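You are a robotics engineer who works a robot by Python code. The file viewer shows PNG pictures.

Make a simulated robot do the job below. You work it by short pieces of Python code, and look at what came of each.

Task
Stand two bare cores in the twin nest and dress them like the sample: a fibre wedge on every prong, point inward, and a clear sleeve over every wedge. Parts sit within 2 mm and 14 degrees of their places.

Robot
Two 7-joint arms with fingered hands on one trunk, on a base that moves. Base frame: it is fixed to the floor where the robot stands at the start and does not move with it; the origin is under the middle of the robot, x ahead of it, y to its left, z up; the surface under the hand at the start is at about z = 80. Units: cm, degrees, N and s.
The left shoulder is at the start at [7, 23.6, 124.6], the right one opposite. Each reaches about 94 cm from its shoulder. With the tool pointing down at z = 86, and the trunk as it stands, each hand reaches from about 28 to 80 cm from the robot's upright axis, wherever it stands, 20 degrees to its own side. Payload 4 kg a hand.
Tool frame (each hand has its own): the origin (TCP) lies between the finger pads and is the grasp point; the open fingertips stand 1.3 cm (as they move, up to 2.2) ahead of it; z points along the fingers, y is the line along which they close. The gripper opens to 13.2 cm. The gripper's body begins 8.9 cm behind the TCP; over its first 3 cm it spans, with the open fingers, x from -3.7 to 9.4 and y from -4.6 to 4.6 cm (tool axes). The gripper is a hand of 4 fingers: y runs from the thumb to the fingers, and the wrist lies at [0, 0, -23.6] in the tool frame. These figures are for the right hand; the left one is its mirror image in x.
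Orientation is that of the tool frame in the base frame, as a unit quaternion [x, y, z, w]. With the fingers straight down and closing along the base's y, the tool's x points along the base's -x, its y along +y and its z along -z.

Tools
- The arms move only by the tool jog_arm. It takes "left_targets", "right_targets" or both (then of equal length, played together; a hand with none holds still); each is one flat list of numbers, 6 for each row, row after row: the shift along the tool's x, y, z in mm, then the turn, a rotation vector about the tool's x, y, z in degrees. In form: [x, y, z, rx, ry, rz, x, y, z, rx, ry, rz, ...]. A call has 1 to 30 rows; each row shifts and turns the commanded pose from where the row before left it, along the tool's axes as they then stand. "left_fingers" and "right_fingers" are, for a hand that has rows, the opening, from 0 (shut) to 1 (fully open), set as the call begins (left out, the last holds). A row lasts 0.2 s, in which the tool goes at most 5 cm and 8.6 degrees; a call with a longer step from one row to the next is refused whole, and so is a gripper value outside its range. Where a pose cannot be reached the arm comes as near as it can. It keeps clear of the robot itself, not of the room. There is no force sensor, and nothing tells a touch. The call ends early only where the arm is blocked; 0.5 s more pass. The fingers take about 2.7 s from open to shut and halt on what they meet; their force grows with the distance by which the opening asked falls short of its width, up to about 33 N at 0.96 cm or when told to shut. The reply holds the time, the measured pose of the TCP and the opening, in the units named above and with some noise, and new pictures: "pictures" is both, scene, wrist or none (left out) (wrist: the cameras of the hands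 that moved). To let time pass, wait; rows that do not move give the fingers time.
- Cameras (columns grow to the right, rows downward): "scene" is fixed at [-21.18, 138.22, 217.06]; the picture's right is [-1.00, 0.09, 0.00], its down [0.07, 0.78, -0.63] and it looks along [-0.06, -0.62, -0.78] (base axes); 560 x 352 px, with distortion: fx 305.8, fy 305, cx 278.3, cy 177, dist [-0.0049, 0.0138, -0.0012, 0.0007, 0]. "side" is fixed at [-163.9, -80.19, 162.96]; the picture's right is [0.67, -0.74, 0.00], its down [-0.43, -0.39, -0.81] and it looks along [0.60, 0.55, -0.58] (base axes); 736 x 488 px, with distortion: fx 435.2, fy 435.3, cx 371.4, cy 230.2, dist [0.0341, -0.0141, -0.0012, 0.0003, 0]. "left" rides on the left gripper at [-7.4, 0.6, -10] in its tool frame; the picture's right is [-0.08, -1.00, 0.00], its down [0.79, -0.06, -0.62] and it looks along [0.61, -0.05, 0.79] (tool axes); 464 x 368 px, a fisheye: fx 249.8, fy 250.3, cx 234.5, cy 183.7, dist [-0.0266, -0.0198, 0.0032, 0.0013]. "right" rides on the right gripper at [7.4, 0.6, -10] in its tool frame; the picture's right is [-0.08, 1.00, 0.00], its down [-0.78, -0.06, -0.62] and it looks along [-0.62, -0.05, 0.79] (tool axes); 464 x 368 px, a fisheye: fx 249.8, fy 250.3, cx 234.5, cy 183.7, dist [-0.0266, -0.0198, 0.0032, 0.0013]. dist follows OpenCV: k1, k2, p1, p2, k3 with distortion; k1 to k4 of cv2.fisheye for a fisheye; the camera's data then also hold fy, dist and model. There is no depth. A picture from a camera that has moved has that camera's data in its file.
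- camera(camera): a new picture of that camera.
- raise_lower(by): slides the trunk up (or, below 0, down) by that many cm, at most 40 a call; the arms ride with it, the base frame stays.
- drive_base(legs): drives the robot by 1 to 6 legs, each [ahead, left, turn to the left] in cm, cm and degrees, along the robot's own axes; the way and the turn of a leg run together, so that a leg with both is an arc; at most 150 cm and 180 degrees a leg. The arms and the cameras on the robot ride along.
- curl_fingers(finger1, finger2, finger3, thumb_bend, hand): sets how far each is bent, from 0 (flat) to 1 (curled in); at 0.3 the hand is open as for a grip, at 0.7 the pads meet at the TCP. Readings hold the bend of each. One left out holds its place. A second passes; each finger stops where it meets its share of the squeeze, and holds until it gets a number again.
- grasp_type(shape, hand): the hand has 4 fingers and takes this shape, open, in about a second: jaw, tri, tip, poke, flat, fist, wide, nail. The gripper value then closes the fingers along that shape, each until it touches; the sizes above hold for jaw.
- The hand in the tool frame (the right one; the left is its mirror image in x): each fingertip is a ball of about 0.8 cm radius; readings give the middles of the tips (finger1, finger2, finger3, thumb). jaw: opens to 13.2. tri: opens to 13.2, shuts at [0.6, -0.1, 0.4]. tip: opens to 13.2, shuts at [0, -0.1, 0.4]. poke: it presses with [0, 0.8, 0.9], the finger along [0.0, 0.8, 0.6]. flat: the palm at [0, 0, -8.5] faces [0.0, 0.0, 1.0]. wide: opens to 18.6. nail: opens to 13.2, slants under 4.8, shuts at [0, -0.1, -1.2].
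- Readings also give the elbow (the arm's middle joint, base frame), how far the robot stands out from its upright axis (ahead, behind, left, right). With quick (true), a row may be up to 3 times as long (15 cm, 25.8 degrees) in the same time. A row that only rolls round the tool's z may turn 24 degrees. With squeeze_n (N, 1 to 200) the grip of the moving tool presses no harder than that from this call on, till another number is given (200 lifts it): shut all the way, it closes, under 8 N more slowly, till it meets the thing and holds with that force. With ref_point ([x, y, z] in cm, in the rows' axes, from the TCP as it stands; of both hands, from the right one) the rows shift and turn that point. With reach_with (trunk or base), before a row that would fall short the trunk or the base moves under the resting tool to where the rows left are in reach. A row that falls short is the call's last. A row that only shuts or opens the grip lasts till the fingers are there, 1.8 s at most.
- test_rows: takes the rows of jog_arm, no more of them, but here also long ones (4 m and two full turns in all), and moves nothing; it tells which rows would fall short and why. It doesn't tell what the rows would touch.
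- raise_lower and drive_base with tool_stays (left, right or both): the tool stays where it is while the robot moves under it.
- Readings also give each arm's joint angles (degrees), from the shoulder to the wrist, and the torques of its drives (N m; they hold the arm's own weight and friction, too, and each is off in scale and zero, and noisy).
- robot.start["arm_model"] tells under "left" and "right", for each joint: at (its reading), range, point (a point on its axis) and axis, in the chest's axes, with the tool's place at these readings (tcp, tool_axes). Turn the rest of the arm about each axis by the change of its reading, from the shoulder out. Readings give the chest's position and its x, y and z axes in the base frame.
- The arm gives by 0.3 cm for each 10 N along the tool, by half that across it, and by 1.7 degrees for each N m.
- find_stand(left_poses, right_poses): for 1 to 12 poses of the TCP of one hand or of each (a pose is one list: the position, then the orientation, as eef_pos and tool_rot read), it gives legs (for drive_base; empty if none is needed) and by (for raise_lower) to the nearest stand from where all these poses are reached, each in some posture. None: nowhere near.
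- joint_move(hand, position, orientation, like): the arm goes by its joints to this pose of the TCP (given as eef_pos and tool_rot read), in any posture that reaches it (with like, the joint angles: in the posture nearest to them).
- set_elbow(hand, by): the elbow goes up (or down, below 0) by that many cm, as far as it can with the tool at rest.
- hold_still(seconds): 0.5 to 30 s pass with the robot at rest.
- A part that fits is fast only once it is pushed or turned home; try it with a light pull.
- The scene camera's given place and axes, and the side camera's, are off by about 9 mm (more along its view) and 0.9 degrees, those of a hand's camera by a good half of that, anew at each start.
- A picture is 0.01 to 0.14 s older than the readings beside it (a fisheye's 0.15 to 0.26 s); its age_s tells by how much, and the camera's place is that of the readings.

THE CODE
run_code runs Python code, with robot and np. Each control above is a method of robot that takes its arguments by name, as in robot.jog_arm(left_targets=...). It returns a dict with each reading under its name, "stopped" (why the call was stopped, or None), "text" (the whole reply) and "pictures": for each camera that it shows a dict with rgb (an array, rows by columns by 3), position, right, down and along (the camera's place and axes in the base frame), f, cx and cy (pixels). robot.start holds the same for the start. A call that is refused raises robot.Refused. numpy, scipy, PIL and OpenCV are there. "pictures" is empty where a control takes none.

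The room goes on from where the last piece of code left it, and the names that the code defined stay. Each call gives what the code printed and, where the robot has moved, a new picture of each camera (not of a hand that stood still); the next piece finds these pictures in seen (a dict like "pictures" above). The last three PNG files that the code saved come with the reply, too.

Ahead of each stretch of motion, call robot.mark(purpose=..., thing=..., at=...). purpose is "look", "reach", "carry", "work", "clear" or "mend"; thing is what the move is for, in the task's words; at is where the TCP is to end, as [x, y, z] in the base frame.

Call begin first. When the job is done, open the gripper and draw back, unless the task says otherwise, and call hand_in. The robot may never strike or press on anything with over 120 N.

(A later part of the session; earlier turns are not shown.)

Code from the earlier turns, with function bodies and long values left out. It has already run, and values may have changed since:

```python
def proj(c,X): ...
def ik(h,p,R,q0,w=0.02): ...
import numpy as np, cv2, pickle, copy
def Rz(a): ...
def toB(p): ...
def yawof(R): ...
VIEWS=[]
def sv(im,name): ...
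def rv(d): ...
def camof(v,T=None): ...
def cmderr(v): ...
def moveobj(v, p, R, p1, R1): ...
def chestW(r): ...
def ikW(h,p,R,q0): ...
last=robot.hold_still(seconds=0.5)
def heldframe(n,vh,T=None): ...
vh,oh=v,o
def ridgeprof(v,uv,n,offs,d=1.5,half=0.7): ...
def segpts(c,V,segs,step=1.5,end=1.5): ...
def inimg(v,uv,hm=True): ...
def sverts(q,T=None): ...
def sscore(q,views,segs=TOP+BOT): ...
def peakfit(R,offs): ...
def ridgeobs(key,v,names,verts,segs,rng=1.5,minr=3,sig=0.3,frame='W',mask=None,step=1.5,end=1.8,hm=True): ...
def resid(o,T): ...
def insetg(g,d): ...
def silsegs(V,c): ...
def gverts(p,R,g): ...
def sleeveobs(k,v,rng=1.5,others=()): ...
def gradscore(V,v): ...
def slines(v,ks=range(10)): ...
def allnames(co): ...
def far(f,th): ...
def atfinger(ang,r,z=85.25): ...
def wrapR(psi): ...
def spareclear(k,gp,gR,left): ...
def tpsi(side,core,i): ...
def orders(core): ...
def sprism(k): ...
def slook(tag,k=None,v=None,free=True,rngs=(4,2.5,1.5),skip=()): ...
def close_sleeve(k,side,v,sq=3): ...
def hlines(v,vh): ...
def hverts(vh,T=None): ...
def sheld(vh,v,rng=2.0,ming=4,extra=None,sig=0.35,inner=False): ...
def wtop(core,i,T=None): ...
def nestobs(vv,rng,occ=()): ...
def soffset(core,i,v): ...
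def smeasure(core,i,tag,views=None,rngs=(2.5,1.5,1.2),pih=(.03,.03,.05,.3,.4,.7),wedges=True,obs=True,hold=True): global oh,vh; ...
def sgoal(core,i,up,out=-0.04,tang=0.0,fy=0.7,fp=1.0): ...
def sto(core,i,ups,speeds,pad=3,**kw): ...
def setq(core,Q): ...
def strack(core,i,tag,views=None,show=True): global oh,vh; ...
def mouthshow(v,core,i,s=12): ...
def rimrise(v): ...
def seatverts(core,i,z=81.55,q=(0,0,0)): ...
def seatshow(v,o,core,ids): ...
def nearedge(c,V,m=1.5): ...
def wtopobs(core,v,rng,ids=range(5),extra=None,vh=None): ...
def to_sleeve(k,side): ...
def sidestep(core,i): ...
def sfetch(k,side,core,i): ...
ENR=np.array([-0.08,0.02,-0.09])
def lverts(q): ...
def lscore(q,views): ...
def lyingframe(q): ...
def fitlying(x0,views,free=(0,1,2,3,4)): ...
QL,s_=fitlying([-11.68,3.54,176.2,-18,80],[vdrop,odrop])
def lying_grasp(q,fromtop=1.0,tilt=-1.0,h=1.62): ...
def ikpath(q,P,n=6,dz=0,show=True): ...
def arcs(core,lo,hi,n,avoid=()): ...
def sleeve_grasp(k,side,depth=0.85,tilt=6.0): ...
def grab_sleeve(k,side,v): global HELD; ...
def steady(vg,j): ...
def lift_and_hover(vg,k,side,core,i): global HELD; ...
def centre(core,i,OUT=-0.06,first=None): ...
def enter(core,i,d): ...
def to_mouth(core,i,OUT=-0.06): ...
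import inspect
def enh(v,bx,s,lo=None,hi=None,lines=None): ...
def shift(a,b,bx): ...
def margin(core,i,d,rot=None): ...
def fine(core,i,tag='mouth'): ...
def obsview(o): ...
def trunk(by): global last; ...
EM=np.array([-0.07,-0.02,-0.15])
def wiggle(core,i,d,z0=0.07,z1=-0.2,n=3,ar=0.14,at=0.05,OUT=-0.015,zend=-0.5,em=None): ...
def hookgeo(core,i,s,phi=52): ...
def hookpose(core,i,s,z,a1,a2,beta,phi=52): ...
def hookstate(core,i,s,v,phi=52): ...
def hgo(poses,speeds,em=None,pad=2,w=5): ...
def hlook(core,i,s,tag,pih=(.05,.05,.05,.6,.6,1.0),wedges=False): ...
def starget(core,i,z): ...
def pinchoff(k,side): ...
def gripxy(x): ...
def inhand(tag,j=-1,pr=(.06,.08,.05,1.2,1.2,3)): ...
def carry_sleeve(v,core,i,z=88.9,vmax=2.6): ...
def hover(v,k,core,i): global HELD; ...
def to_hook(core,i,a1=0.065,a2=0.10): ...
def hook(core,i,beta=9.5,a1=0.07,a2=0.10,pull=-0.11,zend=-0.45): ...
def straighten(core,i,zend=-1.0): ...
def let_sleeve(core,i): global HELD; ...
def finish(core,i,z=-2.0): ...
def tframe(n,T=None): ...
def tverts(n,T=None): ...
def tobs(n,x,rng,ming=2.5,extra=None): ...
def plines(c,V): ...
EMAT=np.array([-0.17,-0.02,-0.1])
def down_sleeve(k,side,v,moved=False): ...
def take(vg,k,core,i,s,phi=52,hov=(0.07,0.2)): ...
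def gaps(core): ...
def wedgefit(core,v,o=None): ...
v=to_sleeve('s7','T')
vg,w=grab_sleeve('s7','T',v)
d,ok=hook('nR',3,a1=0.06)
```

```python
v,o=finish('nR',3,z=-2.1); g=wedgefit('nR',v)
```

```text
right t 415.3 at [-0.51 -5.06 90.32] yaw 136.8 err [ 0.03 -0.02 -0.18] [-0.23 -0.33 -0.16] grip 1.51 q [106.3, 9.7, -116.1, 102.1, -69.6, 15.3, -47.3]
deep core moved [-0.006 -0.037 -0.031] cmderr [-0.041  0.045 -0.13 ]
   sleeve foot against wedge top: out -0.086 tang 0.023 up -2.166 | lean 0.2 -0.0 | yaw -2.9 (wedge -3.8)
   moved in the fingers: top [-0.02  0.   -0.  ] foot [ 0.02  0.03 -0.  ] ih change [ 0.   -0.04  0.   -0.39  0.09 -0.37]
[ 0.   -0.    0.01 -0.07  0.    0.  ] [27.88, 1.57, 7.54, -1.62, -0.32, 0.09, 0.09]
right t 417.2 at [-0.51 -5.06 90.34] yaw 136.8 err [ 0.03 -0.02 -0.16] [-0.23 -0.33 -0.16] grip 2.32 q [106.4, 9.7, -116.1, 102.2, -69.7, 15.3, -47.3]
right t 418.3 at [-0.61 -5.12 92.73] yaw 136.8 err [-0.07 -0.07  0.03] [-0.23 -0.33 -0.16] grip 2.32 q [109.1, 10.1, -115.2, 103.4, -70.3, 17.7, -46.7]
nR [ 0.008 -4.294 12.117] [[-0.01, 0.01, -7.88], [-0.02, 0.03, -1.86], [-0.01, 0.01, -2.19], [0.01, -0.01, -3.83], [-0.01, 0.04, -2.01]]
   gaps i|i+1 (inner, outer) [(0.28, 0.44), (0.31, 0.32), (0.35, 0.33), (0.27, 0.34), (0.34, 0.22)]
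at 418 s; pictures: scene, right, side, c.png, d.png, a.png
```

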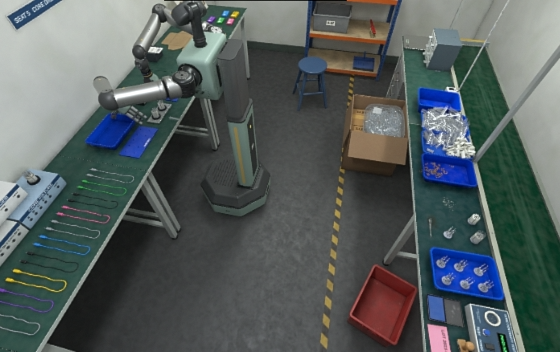

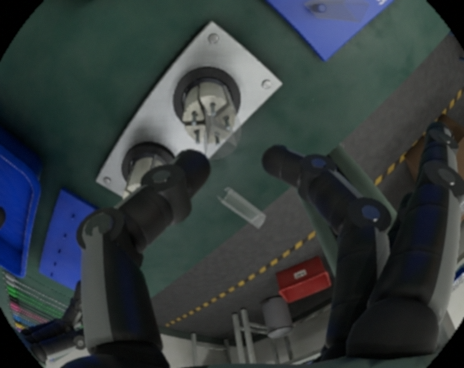

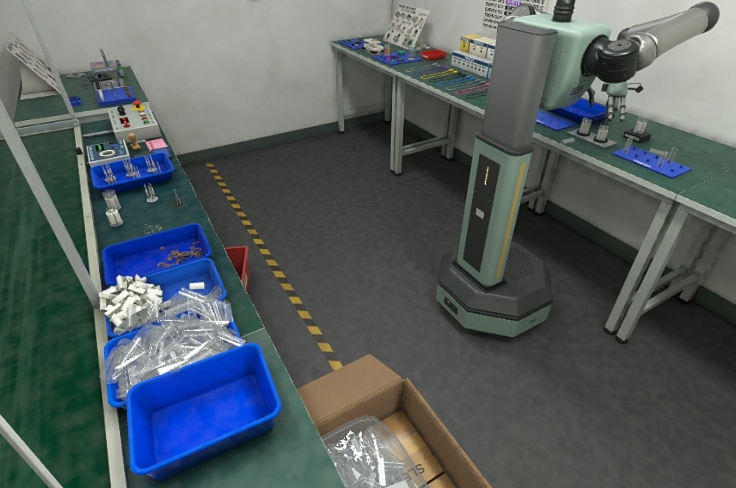

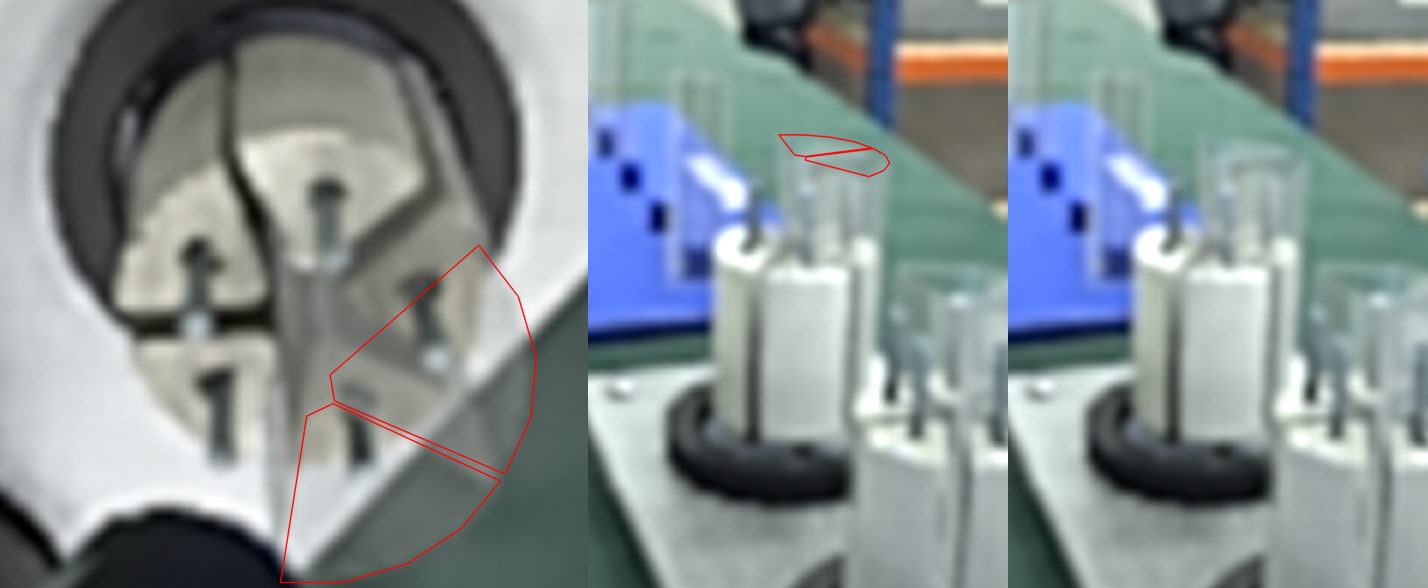

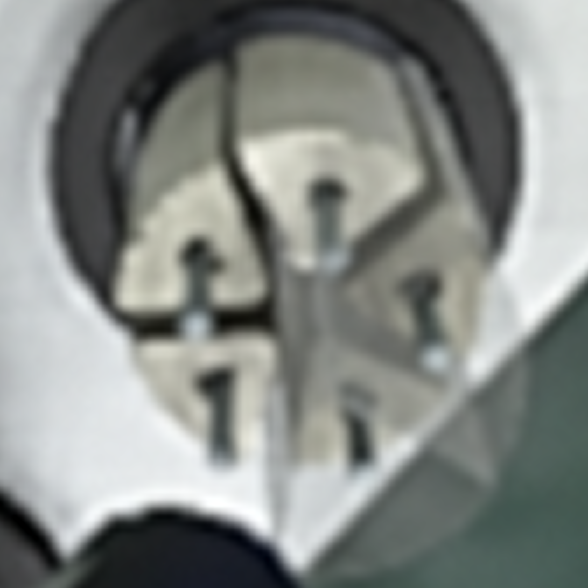

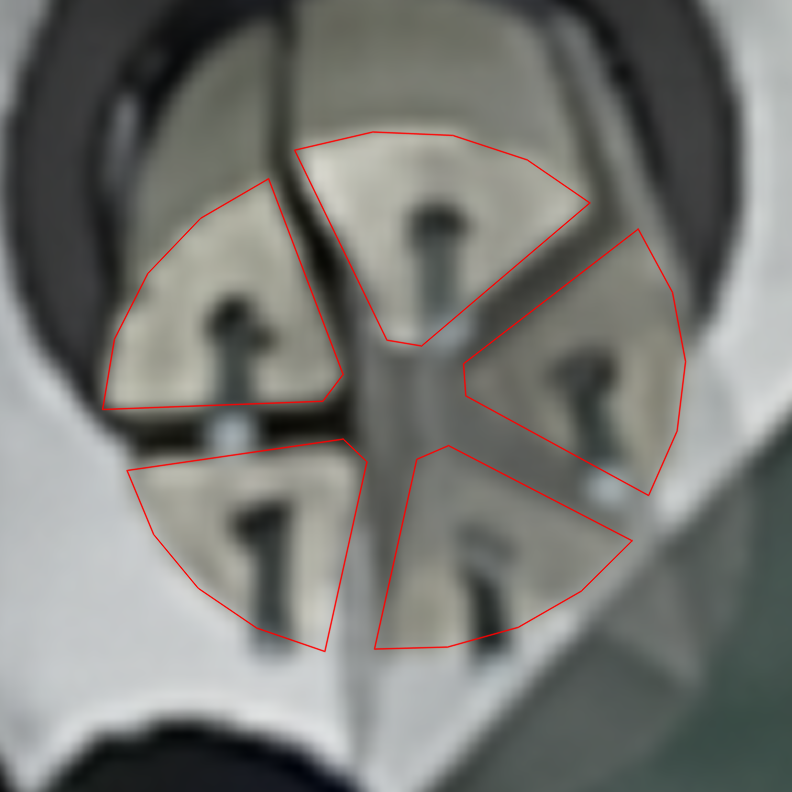

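```python
q0=last['right_joint angles']
def iktry(p,R,psi):
    best=None
    for seed in([108,30,-125,105,-65,10,np.clip(80-psi,-165,165)],[100,50,-110,110,-70,0,np.clip(80-psi,-165,165)],[120,10,-135,100,-55,10,np.clip(80-psi,-165,165)],[90,20,-95,110,-80,10,np.clip(80-psi,-165,165)]):
        q,e=ikW('right',p,R,seed)
        if best is None or (round(e,2),abs(q[6]))<(round(best[1],2),abs(best[0][6])): best=(q.round(),round(e,3))
    return best
gp,gR,psi=sleeve_grasp('s8','T')
for pit in(0,-15,15,-25,25): print('s8 pitch',pit,iktry(gp,gR@rv(np.array([0,pit,0.])),psi))
p,R=heldframe('ih',vh)
for core,i,s in(('nR',0,1),('nR',1,-1),('nR',4,-1),('nL',0,-1),('nL',0,1),('nL',4,-1),('nL',4,1)):
    tp,tR=moveobj(vh,p,R,*hookpose(core,i,s,0.3,0,0,9.5)); y=(yawof(tR)+100)%360-100; print(core,i,s,'psi %.0f'%y,iktry(tp,tR,y),spareclear('x',tp-[0,0,2.4],tR,[]))
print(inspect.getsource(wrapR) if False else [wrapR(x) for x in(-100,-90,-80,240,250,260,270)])
```

```text
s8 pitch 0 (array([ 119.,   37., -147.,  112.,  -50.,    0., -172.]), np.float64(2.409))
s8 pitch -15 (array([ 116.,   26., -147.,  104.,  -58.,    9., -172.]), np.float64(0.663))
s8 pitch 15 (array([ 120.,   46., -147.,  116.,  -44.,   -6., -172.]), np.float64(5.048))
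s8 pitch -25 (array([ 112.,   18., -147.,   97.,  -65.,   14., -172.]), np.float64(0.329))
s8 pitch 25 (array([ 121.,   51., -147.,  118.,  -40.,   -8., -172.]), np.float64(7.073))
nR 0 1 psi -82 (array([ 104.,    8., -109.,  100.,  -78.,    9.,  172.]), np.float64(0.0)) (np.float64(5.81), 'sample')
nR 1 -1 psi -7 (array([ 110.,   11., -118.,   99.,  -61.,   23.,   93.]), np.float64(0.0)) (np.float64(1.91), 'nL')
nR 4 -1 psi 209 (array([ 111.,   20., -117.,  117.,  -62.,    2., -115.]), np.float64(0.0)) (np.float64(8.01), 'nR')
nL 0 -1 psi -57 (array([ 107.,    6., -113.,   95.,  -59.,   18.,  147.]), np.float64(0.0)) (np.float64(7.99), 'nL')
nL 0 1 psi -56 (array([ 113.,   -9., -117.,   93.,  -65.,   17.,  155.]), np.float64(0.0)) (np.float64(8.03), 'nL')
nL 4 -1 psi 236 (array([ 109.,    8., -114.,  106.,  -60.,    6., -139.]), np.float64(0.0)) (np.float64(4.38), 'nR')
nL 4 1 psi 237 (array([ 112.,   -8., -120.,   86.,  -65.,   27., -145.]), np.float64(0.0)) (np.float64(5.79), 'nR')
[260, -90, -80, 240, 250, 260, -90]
at 418 s; pictures: none, as the robot has not moved
```

```python
rng_=np.random.default_rng(0); LIM=np.array(robot.start['arm_model']['right']['range'])
def scan(p,R,psi,n=14,dbase=(0,0,0),dz=0):
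    pc,Rc=chestW(last); pc=pc+Rc@np.r_[dbase[0],dbase[1],0]+[0,0,dz]; Rc=Rz(dbase[2])@Rc; best=(-99,None)
    for k in range(n):
        seed=np.array([105,25,-118,105,-65,10,np.clip(80-psi,-160,160)])+rng_.normal(size=7)*[18,18,18,8,10,12,8]; seed=np.clip(seed,LIM[:,0]+3,LIM[:,1]-3)
        q,e=ik('right',(np.array(p)-pc)@Rc,Rc.T@R,seed); m=np.minimum(q-LIM[:,0],LIM[:,1]-q).min()-10*e
        if m>best[0]: best=(round(m,1),q.round().tolist())
    return best
for s in(1,-1):
    tp,tR=moveobj(vh,p,R,*hookpose('nR',0,s,0.3,0,0,9.5))
    for pit in(0,15,-15): print('R0',s,pit,scan(tp,tR@rv(np.array([0,pit,0.])),-82))
tp,tR=moveobj(vh,p,R,*hookpose('nR',0,1,-1,0,0,0)); print('R0 upright',scan(tp,tR,-82),scan(tp,tR,-82,dz=10),scan(tp,tR,-82,dz=-10))
for db in((0,10,0),(0,0,-10),(-10,0,0),(0,-12,0),(0,0,12)): print(db,'R0',scan(tp,tR,-82,dbase=db),'s8',scan(gp,gR,242,dbase=db))
print('s8 trunk',scan(gp,gR,242,dz=10),scan(gp,gR,242,dz=-10),scan(gp,gR,242))
```

```text
R0 1 0 (np.float64(-0.0), [104.0, 8.0, -109.0, 100.0, -78.0, 9.0, 172.0])
R0 1 15 (np.float64(2.3), [108.0, 20.0, -114.0, 107.0, -60.0, 11.0, 170.0])
R0 1 -15 (np.float64(-4.2), [108.0, -8.0, -117.0, 89.0, -84.0, 16.0, 172.0])
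R0 -1 0 (np.float64(2.6), [108.0, 22.0, -114.0, 109.0, -60.0, 10.0, 169.0])
R0 -1 15 (np.float64(13.3), [97.0, 36.0, -104.0, 111.0, -57.0, 9.0, 159.0])
R0 -1 -15 (np.float64(-0.0), [104.0, 11.0, -108.0, 101.0, -79.0, 8.0, 172.0])
R0 upright (np.float64(-0.0), [92.0, 19.0, -96.0, 109.0, -83.0, -7.0, 172.0]) (np.float64(1.2), [93.0, 14.0, -117.0, 104.0, -62.0, -10.0, 171.0]) (np.float64(-6.0), [106.0, 20.0, -95.0, 110.0, -84.0, 9.0, 172.0])
(0, 10, 0) R0 (np.float64(4.5), [110.0, 31.0, -119.0, 119.0, -64.0, -1.0, 168.0]) s8 (np.float64(-65.9), [118.0, 45.0, -147.0, 110.0, -58.0, -7.0, -172.0])
(0, 0, -10) R0 (np.float64(0.3), [108.0, 3.0, -115.0, 102.0, -61.0, 6.0, 172.0]) s8 (np.float64(-21.3), [117.0, 21.0, -147.0, 104.0, -43.0, 7.0, -172.0])
(-10, 0, 0) R0 (np.float64(10.9), [106.0, 11.0, -118.0, 90.0, -63.0, 9.0, 161.0]) s8 (np.float64(-40.7), [114.0, 28.0, -147.0, 92.0, -47.0, 9.0, -172.0])
(0, -12, 0) R0 (np.float64(-5.0), [91.0, -0.0, -95.0, 90.0, -84.0, -5.0, 172.0]) s8 (np.float64(0.9), [103.0, 35.0, -121.0, 108.0, -66.0, -3.0, -171.0])
(0, 0, 12) R0 (np.float64(-16.9), [89.0, 37.0, -93.0, 118.0, -84.0, -7.0, 172.0]) s8 (np.float64(-30.2), [122.0, 59.0, -147.0, 120.0, -63.0, -9.0, -172.0])
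s8 trunk (np.float64(-29.4), [104.0, 33.0, -147.0, 102.0, -44.0, -7.0, -172.0]) (np.float64(-22.7), [134.0, 39.0, -147.0, 116.0, -56.0, 10.0, -172.0]) (np.float64(-24.1), [119.0, 37.0, -147.0, 112.0, -50.0, 0.0, -172.0])
at 418 s; pictures: none, as the robot has not moved
```

```python
VL=list(VIEWS.values()) if isinstance(VIEWS,dict) else VIEWS
V5=[[x for x in VL if x.get('tag')==t and x.get('hand')=='right'][-1] for t in('pre s7','at s7','pre s6','at s6')]
ims=[]
for x in V5:
    u=proj(camof(x),np.array([10.6,-24.5,80.8])).round().astype(int).ravel(); y0=max(u[1]-45,0); ims.append(enh(x,(u[0]-62,y0,u[0]+62,y0+90),6,20,170))
sv(np.vstack([np.hstack(ims[:2]),np.hstack(ims[2:])]),'a.png')
best=[]
for roll in(-19,19,125,-125):
    x,s_=fitlying([10.6,-24.3,-85,roll,80.0],V5,free=(0,1,2)); best.append((s_,x)); print(roll,x.round(2),round(s_,2))
```

```text
-19 [ 11.16 -24.36 -76.19 -19.    80.  ] 28.28
19 [ 11.48 -24.2  -76.36  19.    80.  ] 27.02
125 [ 11.3  -24.26 -76.41 125.    80.  ] 20.13
-125 [  11.12  -24.35  -76.33 -125.     80.  ] 20.69
at 418 s; pictures: a.png
```

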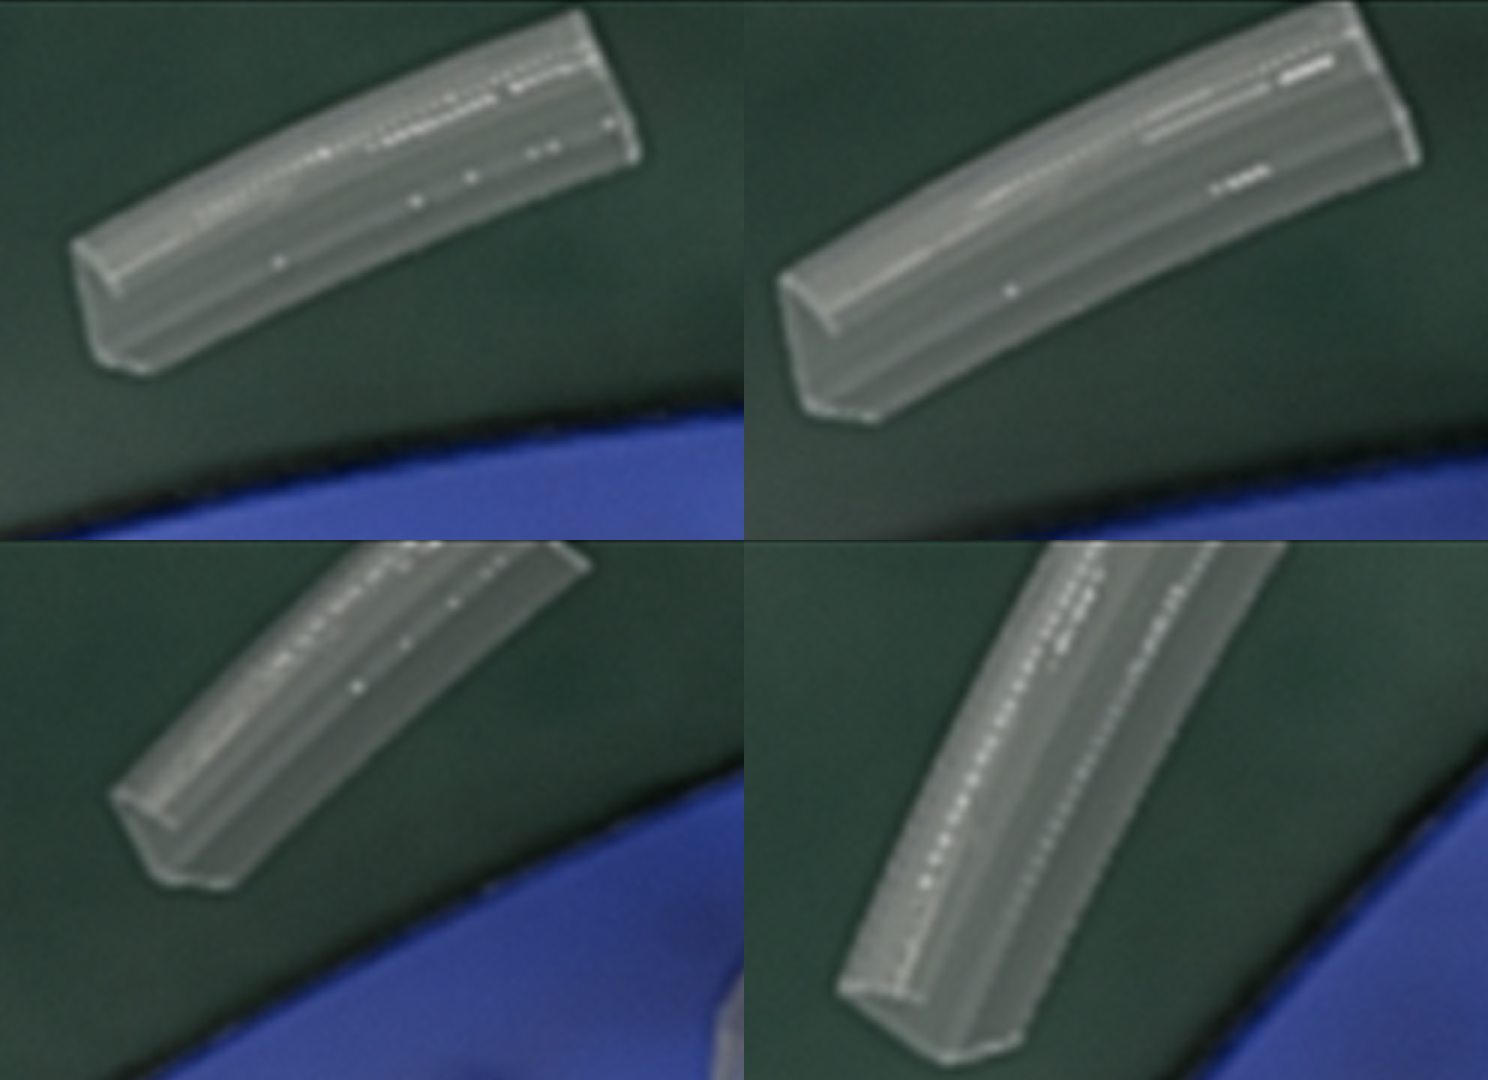

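```python
ims=[]
cands=[fitlying(b[1],V5,free=(0,1,2,3))for b in best[:2]]; print(cands)
for q5,_ in cands:
    row=[]
    for x in(V5[1],V5[3]):
        u=proj(camof(x),np.array([10.6,-22.3,80.8])).round().astype(int).ravel(); y0=max(u[1]-35,0); V=lverts(q5); c=camof(x)
        L=[proj(c,np.vstack([V[:7],V[:1]]))]+[proj(c,np.linspace(V[j],V[j+7],8)) for j in(0,1,2,6)]
        row.append(enh(x,(u[0]-36,y0,u[0]+36,y0+55),10,20,170,lines=L))
    ims.append(np.hstack(row))
sv(np.vstack(ims),'a.png')
```

```text
[(array([ 11.124, -24.399, -76.307, -23.46 ,  80.   ]), np.float64(28.798458848075136)), (array([ 11.46 , -24.208, -76.336,  16.139,  80.   ]), np.float64(27.401022178662338))]
at 418 s; pictures: a.png
```

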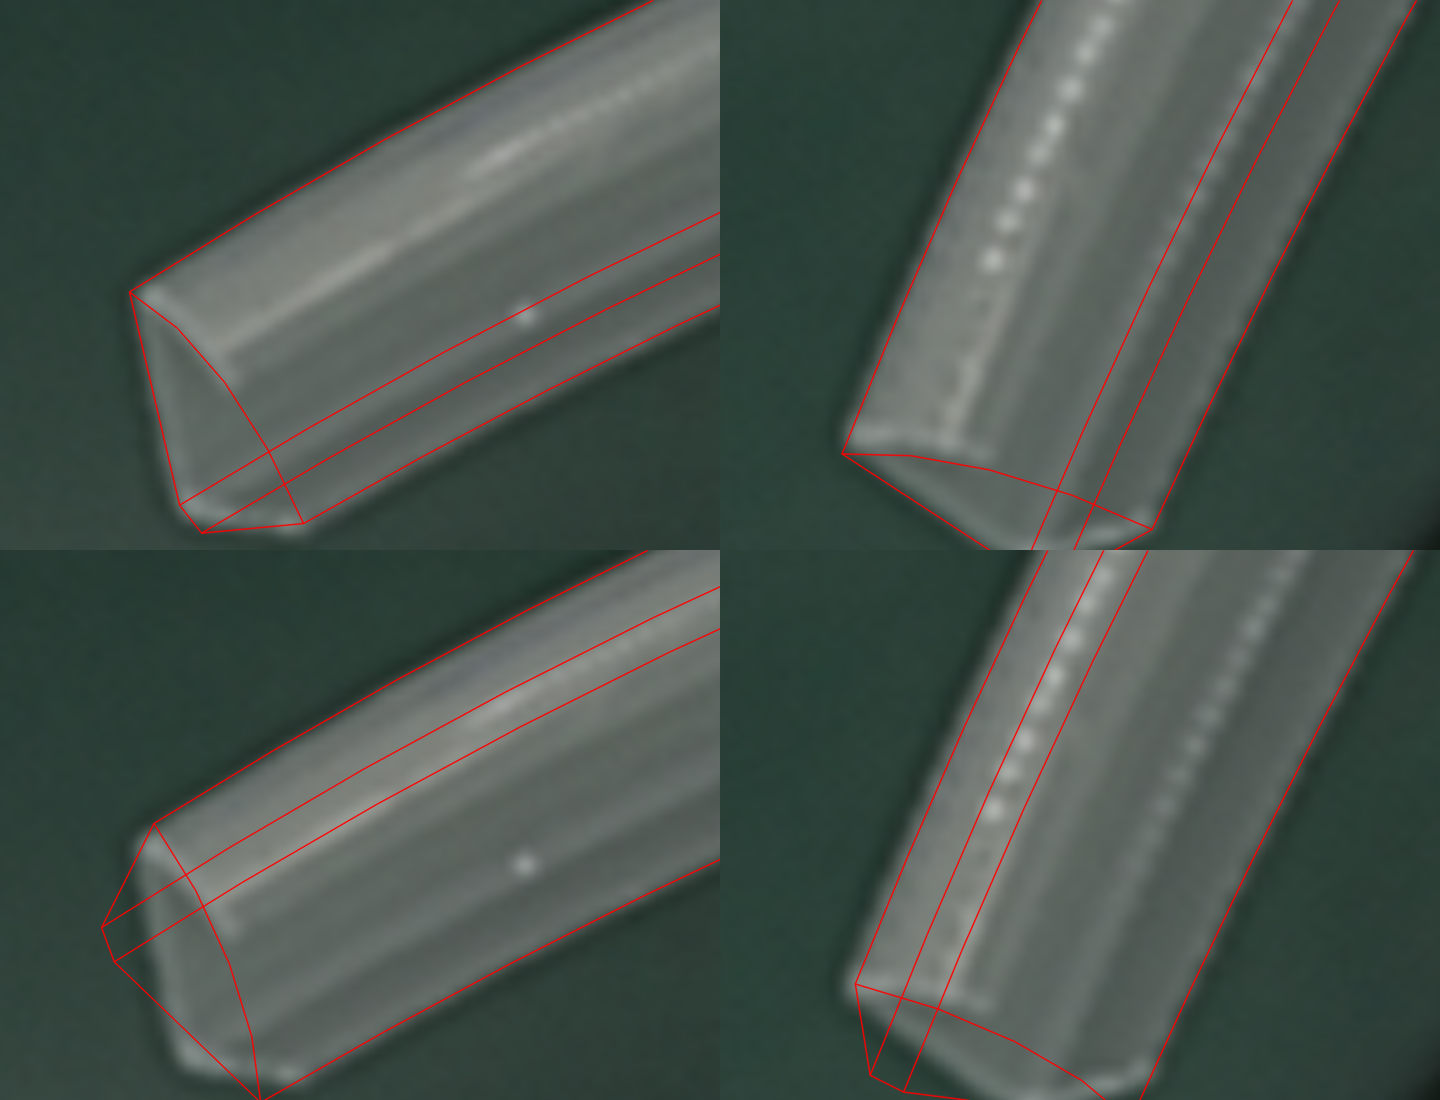

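```python
Q5=np.array([11.14,-24.39,-76.3,-20.5,80.0])
jobs={}
for k in('s0','s3','s8'): a,b,ps=sleeve_grasp(k,'T'); jobs[k]=(a,b,ps)
for core,i,s in(('nR',0,1),('nR',0,-1),('nR',1,-1),('nR',4,-1),('nL',0,-1),('nL',0,1),('nL',4,-1)):
    tp,tR=moveobj(vh,p,R,*hookpose(core,i,s,0.3,0,0,9.5)); jobs['%s%d%+d'%(core,i,s)]=(tp,tR,(yawof(tR)+100)%360-100)
a,b=lying_grasp(Q5); jobs['s5 lying']=(a,b,-76); a,b=lying_grasp(QL); jobs['s4 lying']=(a,b,176)
for db in((0,0,0),(0,-18,0),(0,-24,0),(-10,0,0),(-12,-20,0)):
    print(db,' '.join('%s:%.0f'%(k,scan(*j,n=6,dbase=db)[0]) for k,j in jobs.items()))
print(last['robot x, y, heading'],last['stands out'],toB(np.zeros(3)),toB(np.array([10.,0,0])))
```

```text
corner height 0.79 tip distance 3.45
corner height 0.76 tip distance 3.44
(0, 0, 0) s0:19 s3:15 s8:-24 nR0+1:-0 nR0-1:3 nR1-1:23 nR4-1:22 nL0-1:25 nL0+1:14 nL4-1:24 s5 lying:19 s4 lying:22
(0, -18, 0) s0:21 s3:21 s8:8 nR0+1:-0 nR0-1:-0 nR1-1:6 nR4-1:14 nL0-1:-4 nL0+1:-40 nL4-1:2 s5 lying:19 s4 lying:-0
(0, -24, 0) s0:15 s3:23 s8:14 nR0+1:-29 nR0-1:-0 nR1-1:-13 nR4-1:5 nL0-1:-35 nL0+1:-72 nL4-1:-21 s5 lying:18 s4 lying:-32
(-10, 0, 0) s0:6 s3:18 s8:-41 nR0+1:13 nR0-1:18 nR1-1:20 nR4-1:22 nL0-1:21 nL0+1:10 nL4-1:16 s5 lying:17 s4 lying:21
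(-12, -20, 0) s0:14 s3:22 s8:-0 nR0+1:-37 nR0-1:2 nR1-1:-28 nR4-1:6 nL0-1:-46 nL0+1:-71 nL4-1:-26 s5 lying:-11 s4 lying:-23
[-1.26, -16.97, -17.7] [62.3, 28.8, 52.5, 33.5] [ 43. -30.   0.] [ 52.542 -32.99    0.   ]
at 418 s; pictures: none, as the robot has not moved
```

```python
EMAT[:]=[-0.12,0.0,-0.12]
v=to_sleeve('s0','T'); vg,w=grab_sleeve('s0','T',v); gripxy(vg)
```

```text
s0 psi 236 spare (np.float64(5.56), 's8')
right t 421.6 at [ -1.29 -17.33  90.  ] yaw -124.5 err [-0.17 -0.05  0.14] [-0.17  0.32 -0.17] grip 2.87 q [116.8, 27.5, -130.6, 122.8, -58.1, 1.1, -147.5]
pre s0 n 145 rms 0.23 view [ 0.007  0.076  0.006  0.016 -0.177 -0.092] sd [0.01 0.02 0.02 0.08 0.07 0.03] cmderr [-0.343 -0.073  0.052] [-0.122  0.055 -0.13 ] [ -1.218 -17.278 144.364]
right t 423.4 at [ -0.99 -17.32  86.86] yaw -125.6 err [-0.02 -0.09 -0.1 ] [-0.15  0.06 -0.03] grip 2.87 q [109.8, 28.0, -128.7, 120.0, -59.6, -3.8, -148.4]
at s0 n 162 rms 0.22 view [-0.021  0.015  0.116 -0.049 -0.111  0.056] sd [0.01 0.02 0.01 0.06 0.06 0.03] cmderr [-0.246 -0.093 -0.06 ] [-0.281 -0.122  0.052] [ -1.211 -17.261 144.396]
   pinch off by: across 0.027 along -0.044 up 0.055 yaw -0.1
right t 425.2 at [ -0.99 -17.3   86.84] yaw -125.6 err [-0.03 -0.07 -0.12] [-0.15  0.06 -0.03] grip 1.38 q [109.7, 28.0, -128.7, 119.9, -59.6, -3.9, -148.4]
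tips [[2.27, 9.92, -0.92], [0.06, 1.52, 0.53], [-2.27, 9.49, -0.79], [0.03, -1.8, 0.43]]
grip s0 n 49 rms 0.13 view [ 0.005  0.041  0.135  0.053 -0.073 -0.   ] sd [0.02 0.02 0.02 0.09 0.12 0.04] cmderr [-0.227 -0.042 -0.063] [-0.151 -0.081 -0.012] 
expected in hand [  0.007  -0.685  -6.189  -6.138  -0.003 -90.034]
ih [  0.002  -0.523  -6.153  -5.765  -0.046 -91.407] [0.01 0.01 0.03 0.09 0.16 0.35] (np.int64(53), np.int64(29), np.int64(45)) rms 0.31 width 1.38
   in the pinch: point [ 0.026 -0.898] ridge [-0.018  0.93 ] rim z -0.50
at 425 s; pictures: scene, right, side, g.png
```

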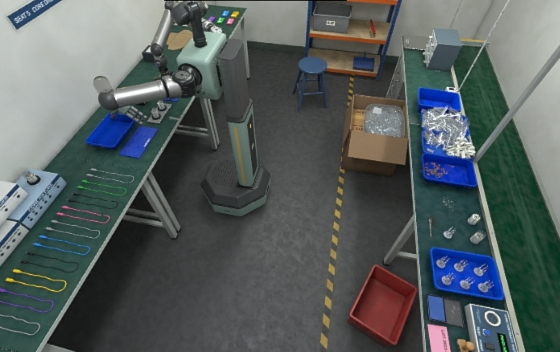

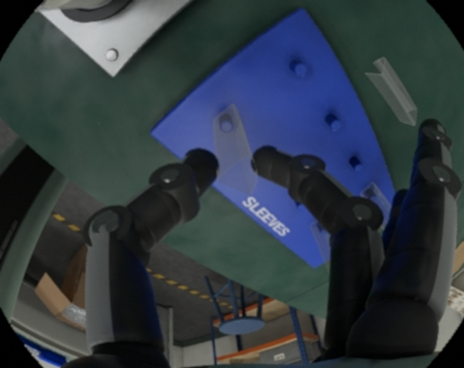

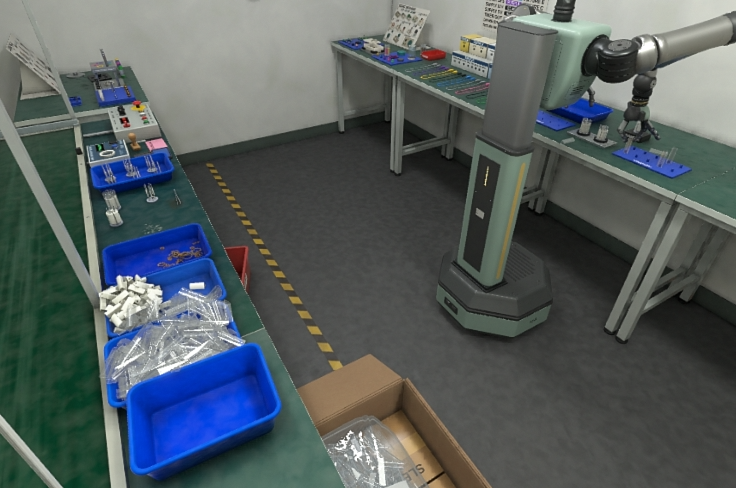

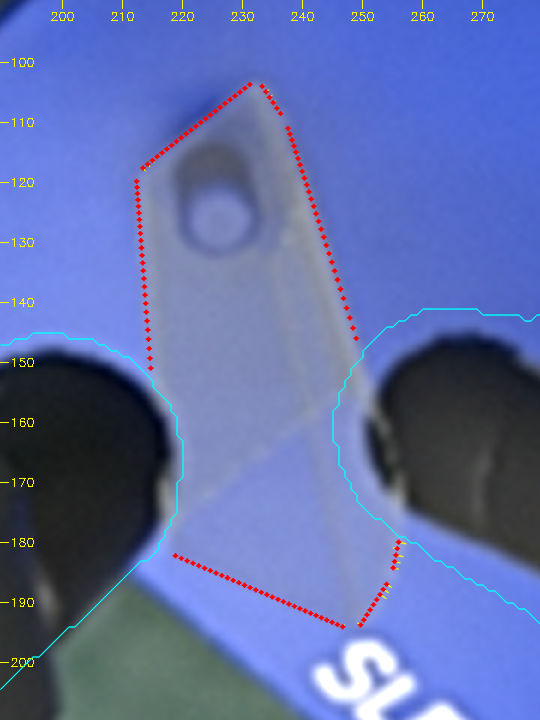

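```python
EM[:]=[-0.12,0.02,-0.1]; ENR[:]=EM
d,rot=take(vg,'s0','nL',4,1); gaps('nL')
EM[:]=0.6*EM+0.4*cmderr(vh)[0]
```

```text
steady? change [ 0.    0.    0.01 -0.06 -0.09  0.48] tips [[2.27, 9.92, -0.92], [0.06, 1.52, 0.53], [-2.27, 9.49, -0.79], [0.03, -1.8, 0.43]]
   in the pinch: point [ 0.025 -0.893] ridge [-0.005  0.936] rim z -0.51
right t 430.4 at [ 2.06  4.35 95.09] yaw -123.7 err [-0.08 -0.01 -0.01] [-0.21 -0.28 -0.24] grip 1.39 q [112.3, -6.4, -116.7, 85.7, -68.8, 28.0, -146.7]
yaw -123.4963035554846
hover s nL4 ih [ -0.042  -0.41   -6.142  -4.933   0.33  -90.334] sd [0.03 0.01 0.03 0.13 0.31 0.43] core [ 0.068  4.65  33.075] zw 86.172 rms 0.36 0.23 0.31 cmderr [-0.187  0.034 -0.198]
   wedges [[-0.02, 0.02, -2.37], [0.03, -0.01, 0.3], [-0.02, 0.02, -1.39], [-0.09, -0.07, 1.1], [-0.06, -0.01, 1.23]]
   sleeve foot against wedge top: out 0.188 tang 0.259 up 2.631 | lean -7.2 4.5 | yaw 4.6 (wedge 1.2)
   in the pinch: point [ 0.015 -0.87 ] ridge [0.003 0.957] rim z -0.53
   hook corner: flank 0.146 back 0.208 up 2.486 | lean 8.4 side 1.1 | yaw 3.6
   gaps i|i+1 (inner, outer) [(0.23, 0.31), (0.34, 0.32), (0.33, 0.4), (0.35, 0.37), (0.39, 0.32)]
at 431 s; pictures: scene, right, side, m.png
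```

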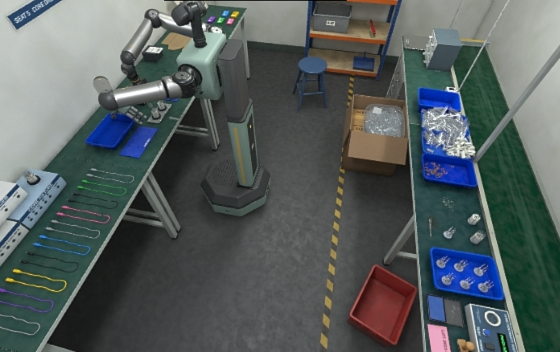

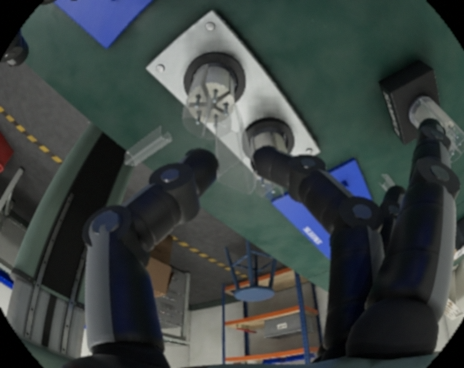

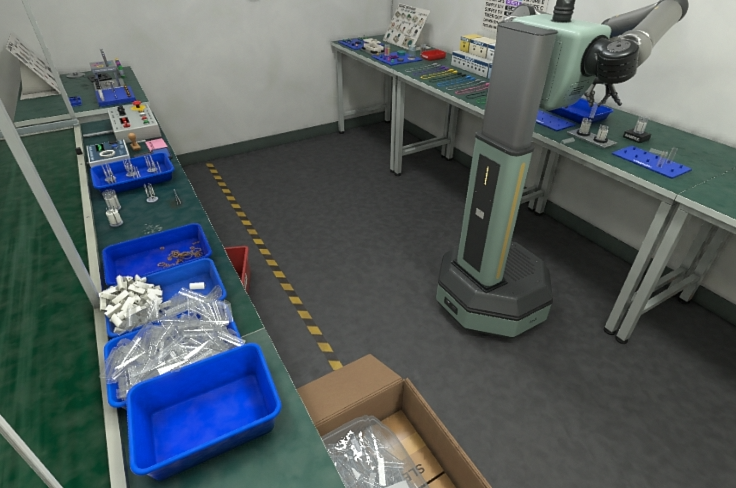

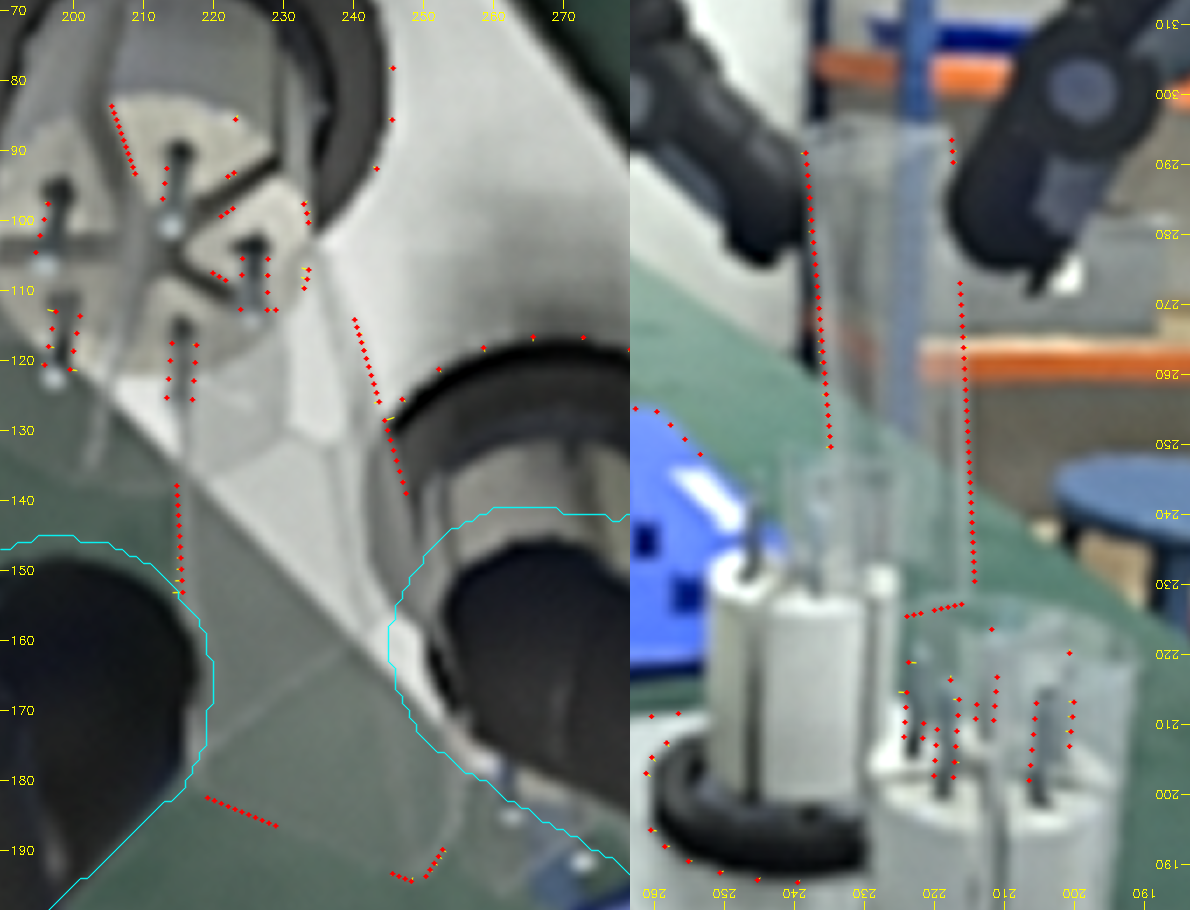

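```python
hs=to_hook('nL',4); gaps('nL')
```

```text
right t 432.8 at [ 2.07  4.39 92.79] yaw -127.0 err [-0.02  0.13 -0.11] [-0.11  0.12  0.22] grip 1.39 q [109.3, -6.5, -117.7, 83.8, -68.0, 27.7, -144.9]
lean nL4 ih [ -0.02   -0.434  -6.128  -5.21    0.224 -90.868] sd [0.03 0.01 0.03 0.15 0.3  0.39] core [ 0.069  4.655 32.748] zw 86.187 rms 0.25 0.30 0.56 cmderr [-0.168  0.075 -0.056]
   wedges [[-0.02, 0.02, -2.22], [0.03, -0.01, 0.3], [-0.02, 0.02, -1.39], [-0.09, -0.07, 1.1], [-0.06, -0.03, 1.11]]
   sleeve foot against wedge top: out -0.031 tang 0.135 up 0.599 | lean -7.9 6.3 | yaw 1.2 (wedge 1.1)
   j1 torque 28.65
   hook corner: flank 0.127 back 0.001 up 0.430 | lean 10.1 side -0.2 | yaw 0.3
   gaps i|i+1 (inner, outer) [(0.23, 0.31), (0.34, 0.32), (0.33, 0.41), (0.35, 0.37), (0.39, 0.33)]
at 433 s; pictures: scene, right, side, m.png
```

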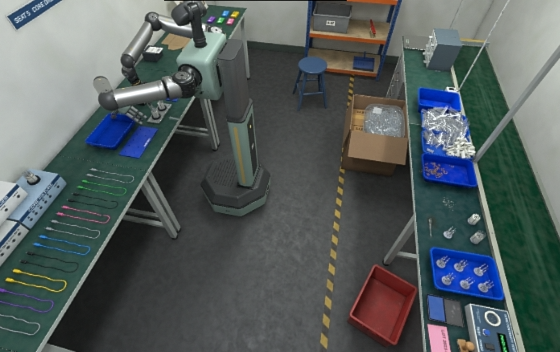

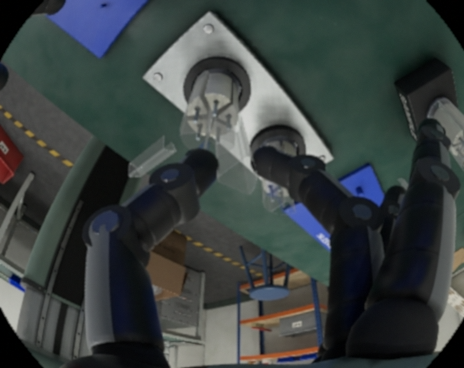

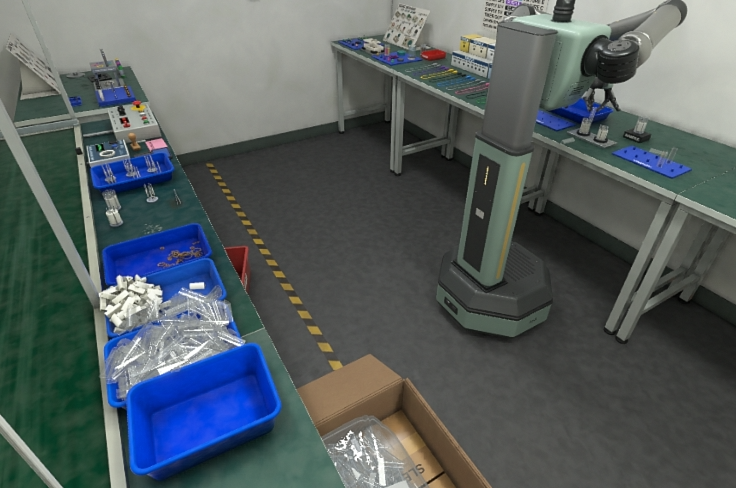

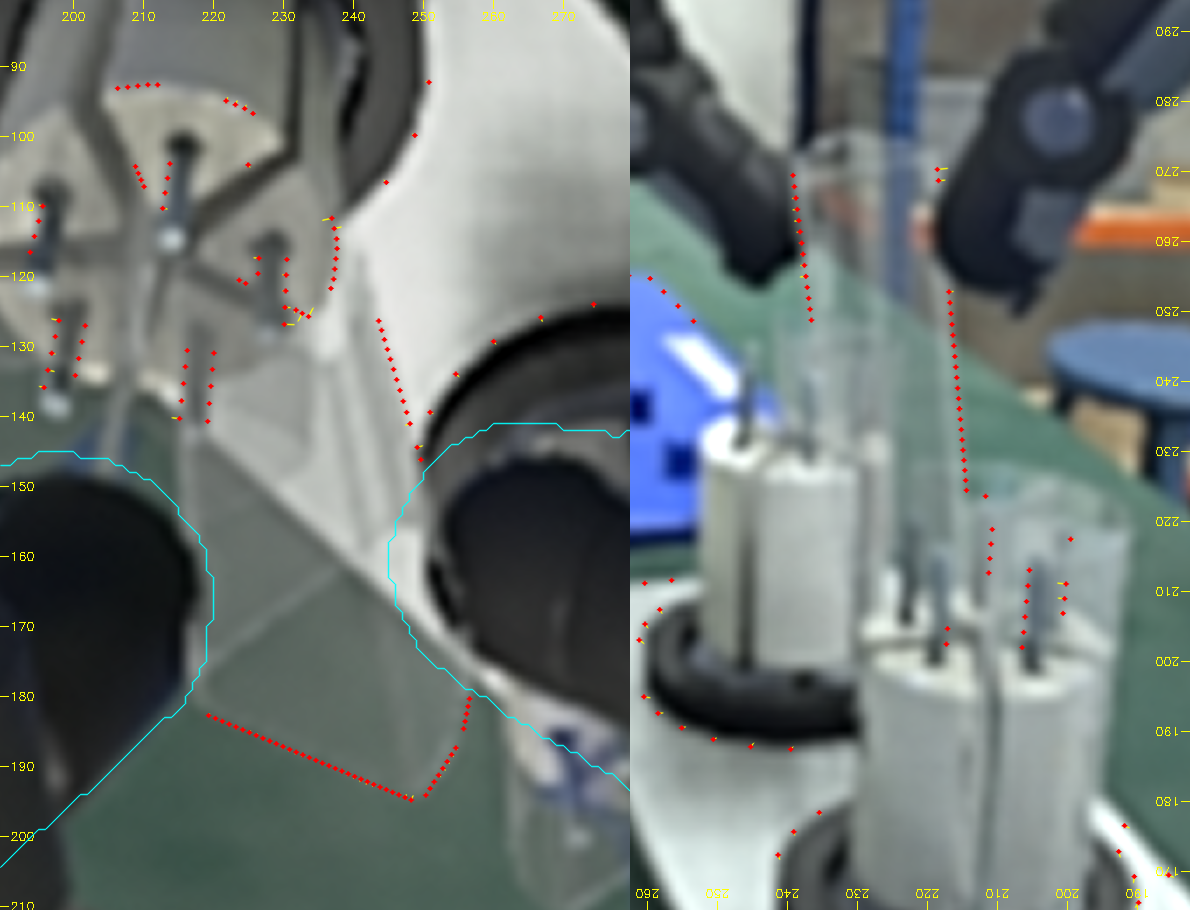

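```python
d,ok=hook('nL',4,a1=0.06,a2=0.12); print(ok)
if ok: d,rr=straighten('nL',4)
```

```text
right t 435.3 at [ 1.88  4.15 91.9 ] yaw -127.6 err [-0.01  0.03 -0.2 ] [ 0.06 -0.03 -0.11] grip 1.42 q [108.5, -6.2, -117.8, 85.0, -67.3, 25.6, -143.3]
hooked core moved [-0.001 -0.005 -0.015] cmderr [-0.166  0.173 -0.191]
   sleeve foot against wedge top: out -0.099 tang 0.061 up -0.354 | lean -7.2 5.7 | yaw 0.6 (wedge 1.1)
   moved in the fingers: top [0.02 0.03 0.05] foot [-0.05 -0.02  0.07] ih change [ 0.05 -0.03  0.06 -0.2  -0.74  0.05]
   rim [ 0.   -0.02  0.03 -0.12 -0.    0.11] torque change [ 0.22  0.37  0.12  0.43  0.01 -0.06  0.01]
   hook corner: flank 0.098 back -0.080 up -0.508 | lean 9.2 side -0.2 | yaw -0.3
True
right t 439.7 at [ 0.96  3.94 91.27] yaw -127.5 err [-0.01  0.04 -0.17] [-0.23  0.26 -0.07] grip 1.42 q [109.2, -2.8, -116.2, 97.2, -64.8, 12.0, -134.3]
straight core moved [ 0.049 -0.022 -0.471] cmderr [-0.232  0.069 -0.197]
   sleeve foot against wedge top: out -0.106 tang -0.081 up -1.053 | lean -0.3 -0.0 | yaw 1.4 (wedge 1.1)
   moved in the fingers: top [0.04 0.13 0.15] foot [ 0.09 -0.02  0.15] ih change [-0.04  0.1   0.14  1.08 -0.7   0.31]
   rim [ 0.   -0.    0.01  0.14  0.   -0.29] torques [28.01, 3.05, 6.99, -2.79, -0.18, 0.03, 0.01] before [28.87, 3.04, 6.88, -2.73, -0.24, 0.03, 0.07]
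at 440 s; pictures: scene, right, side, m.png
```

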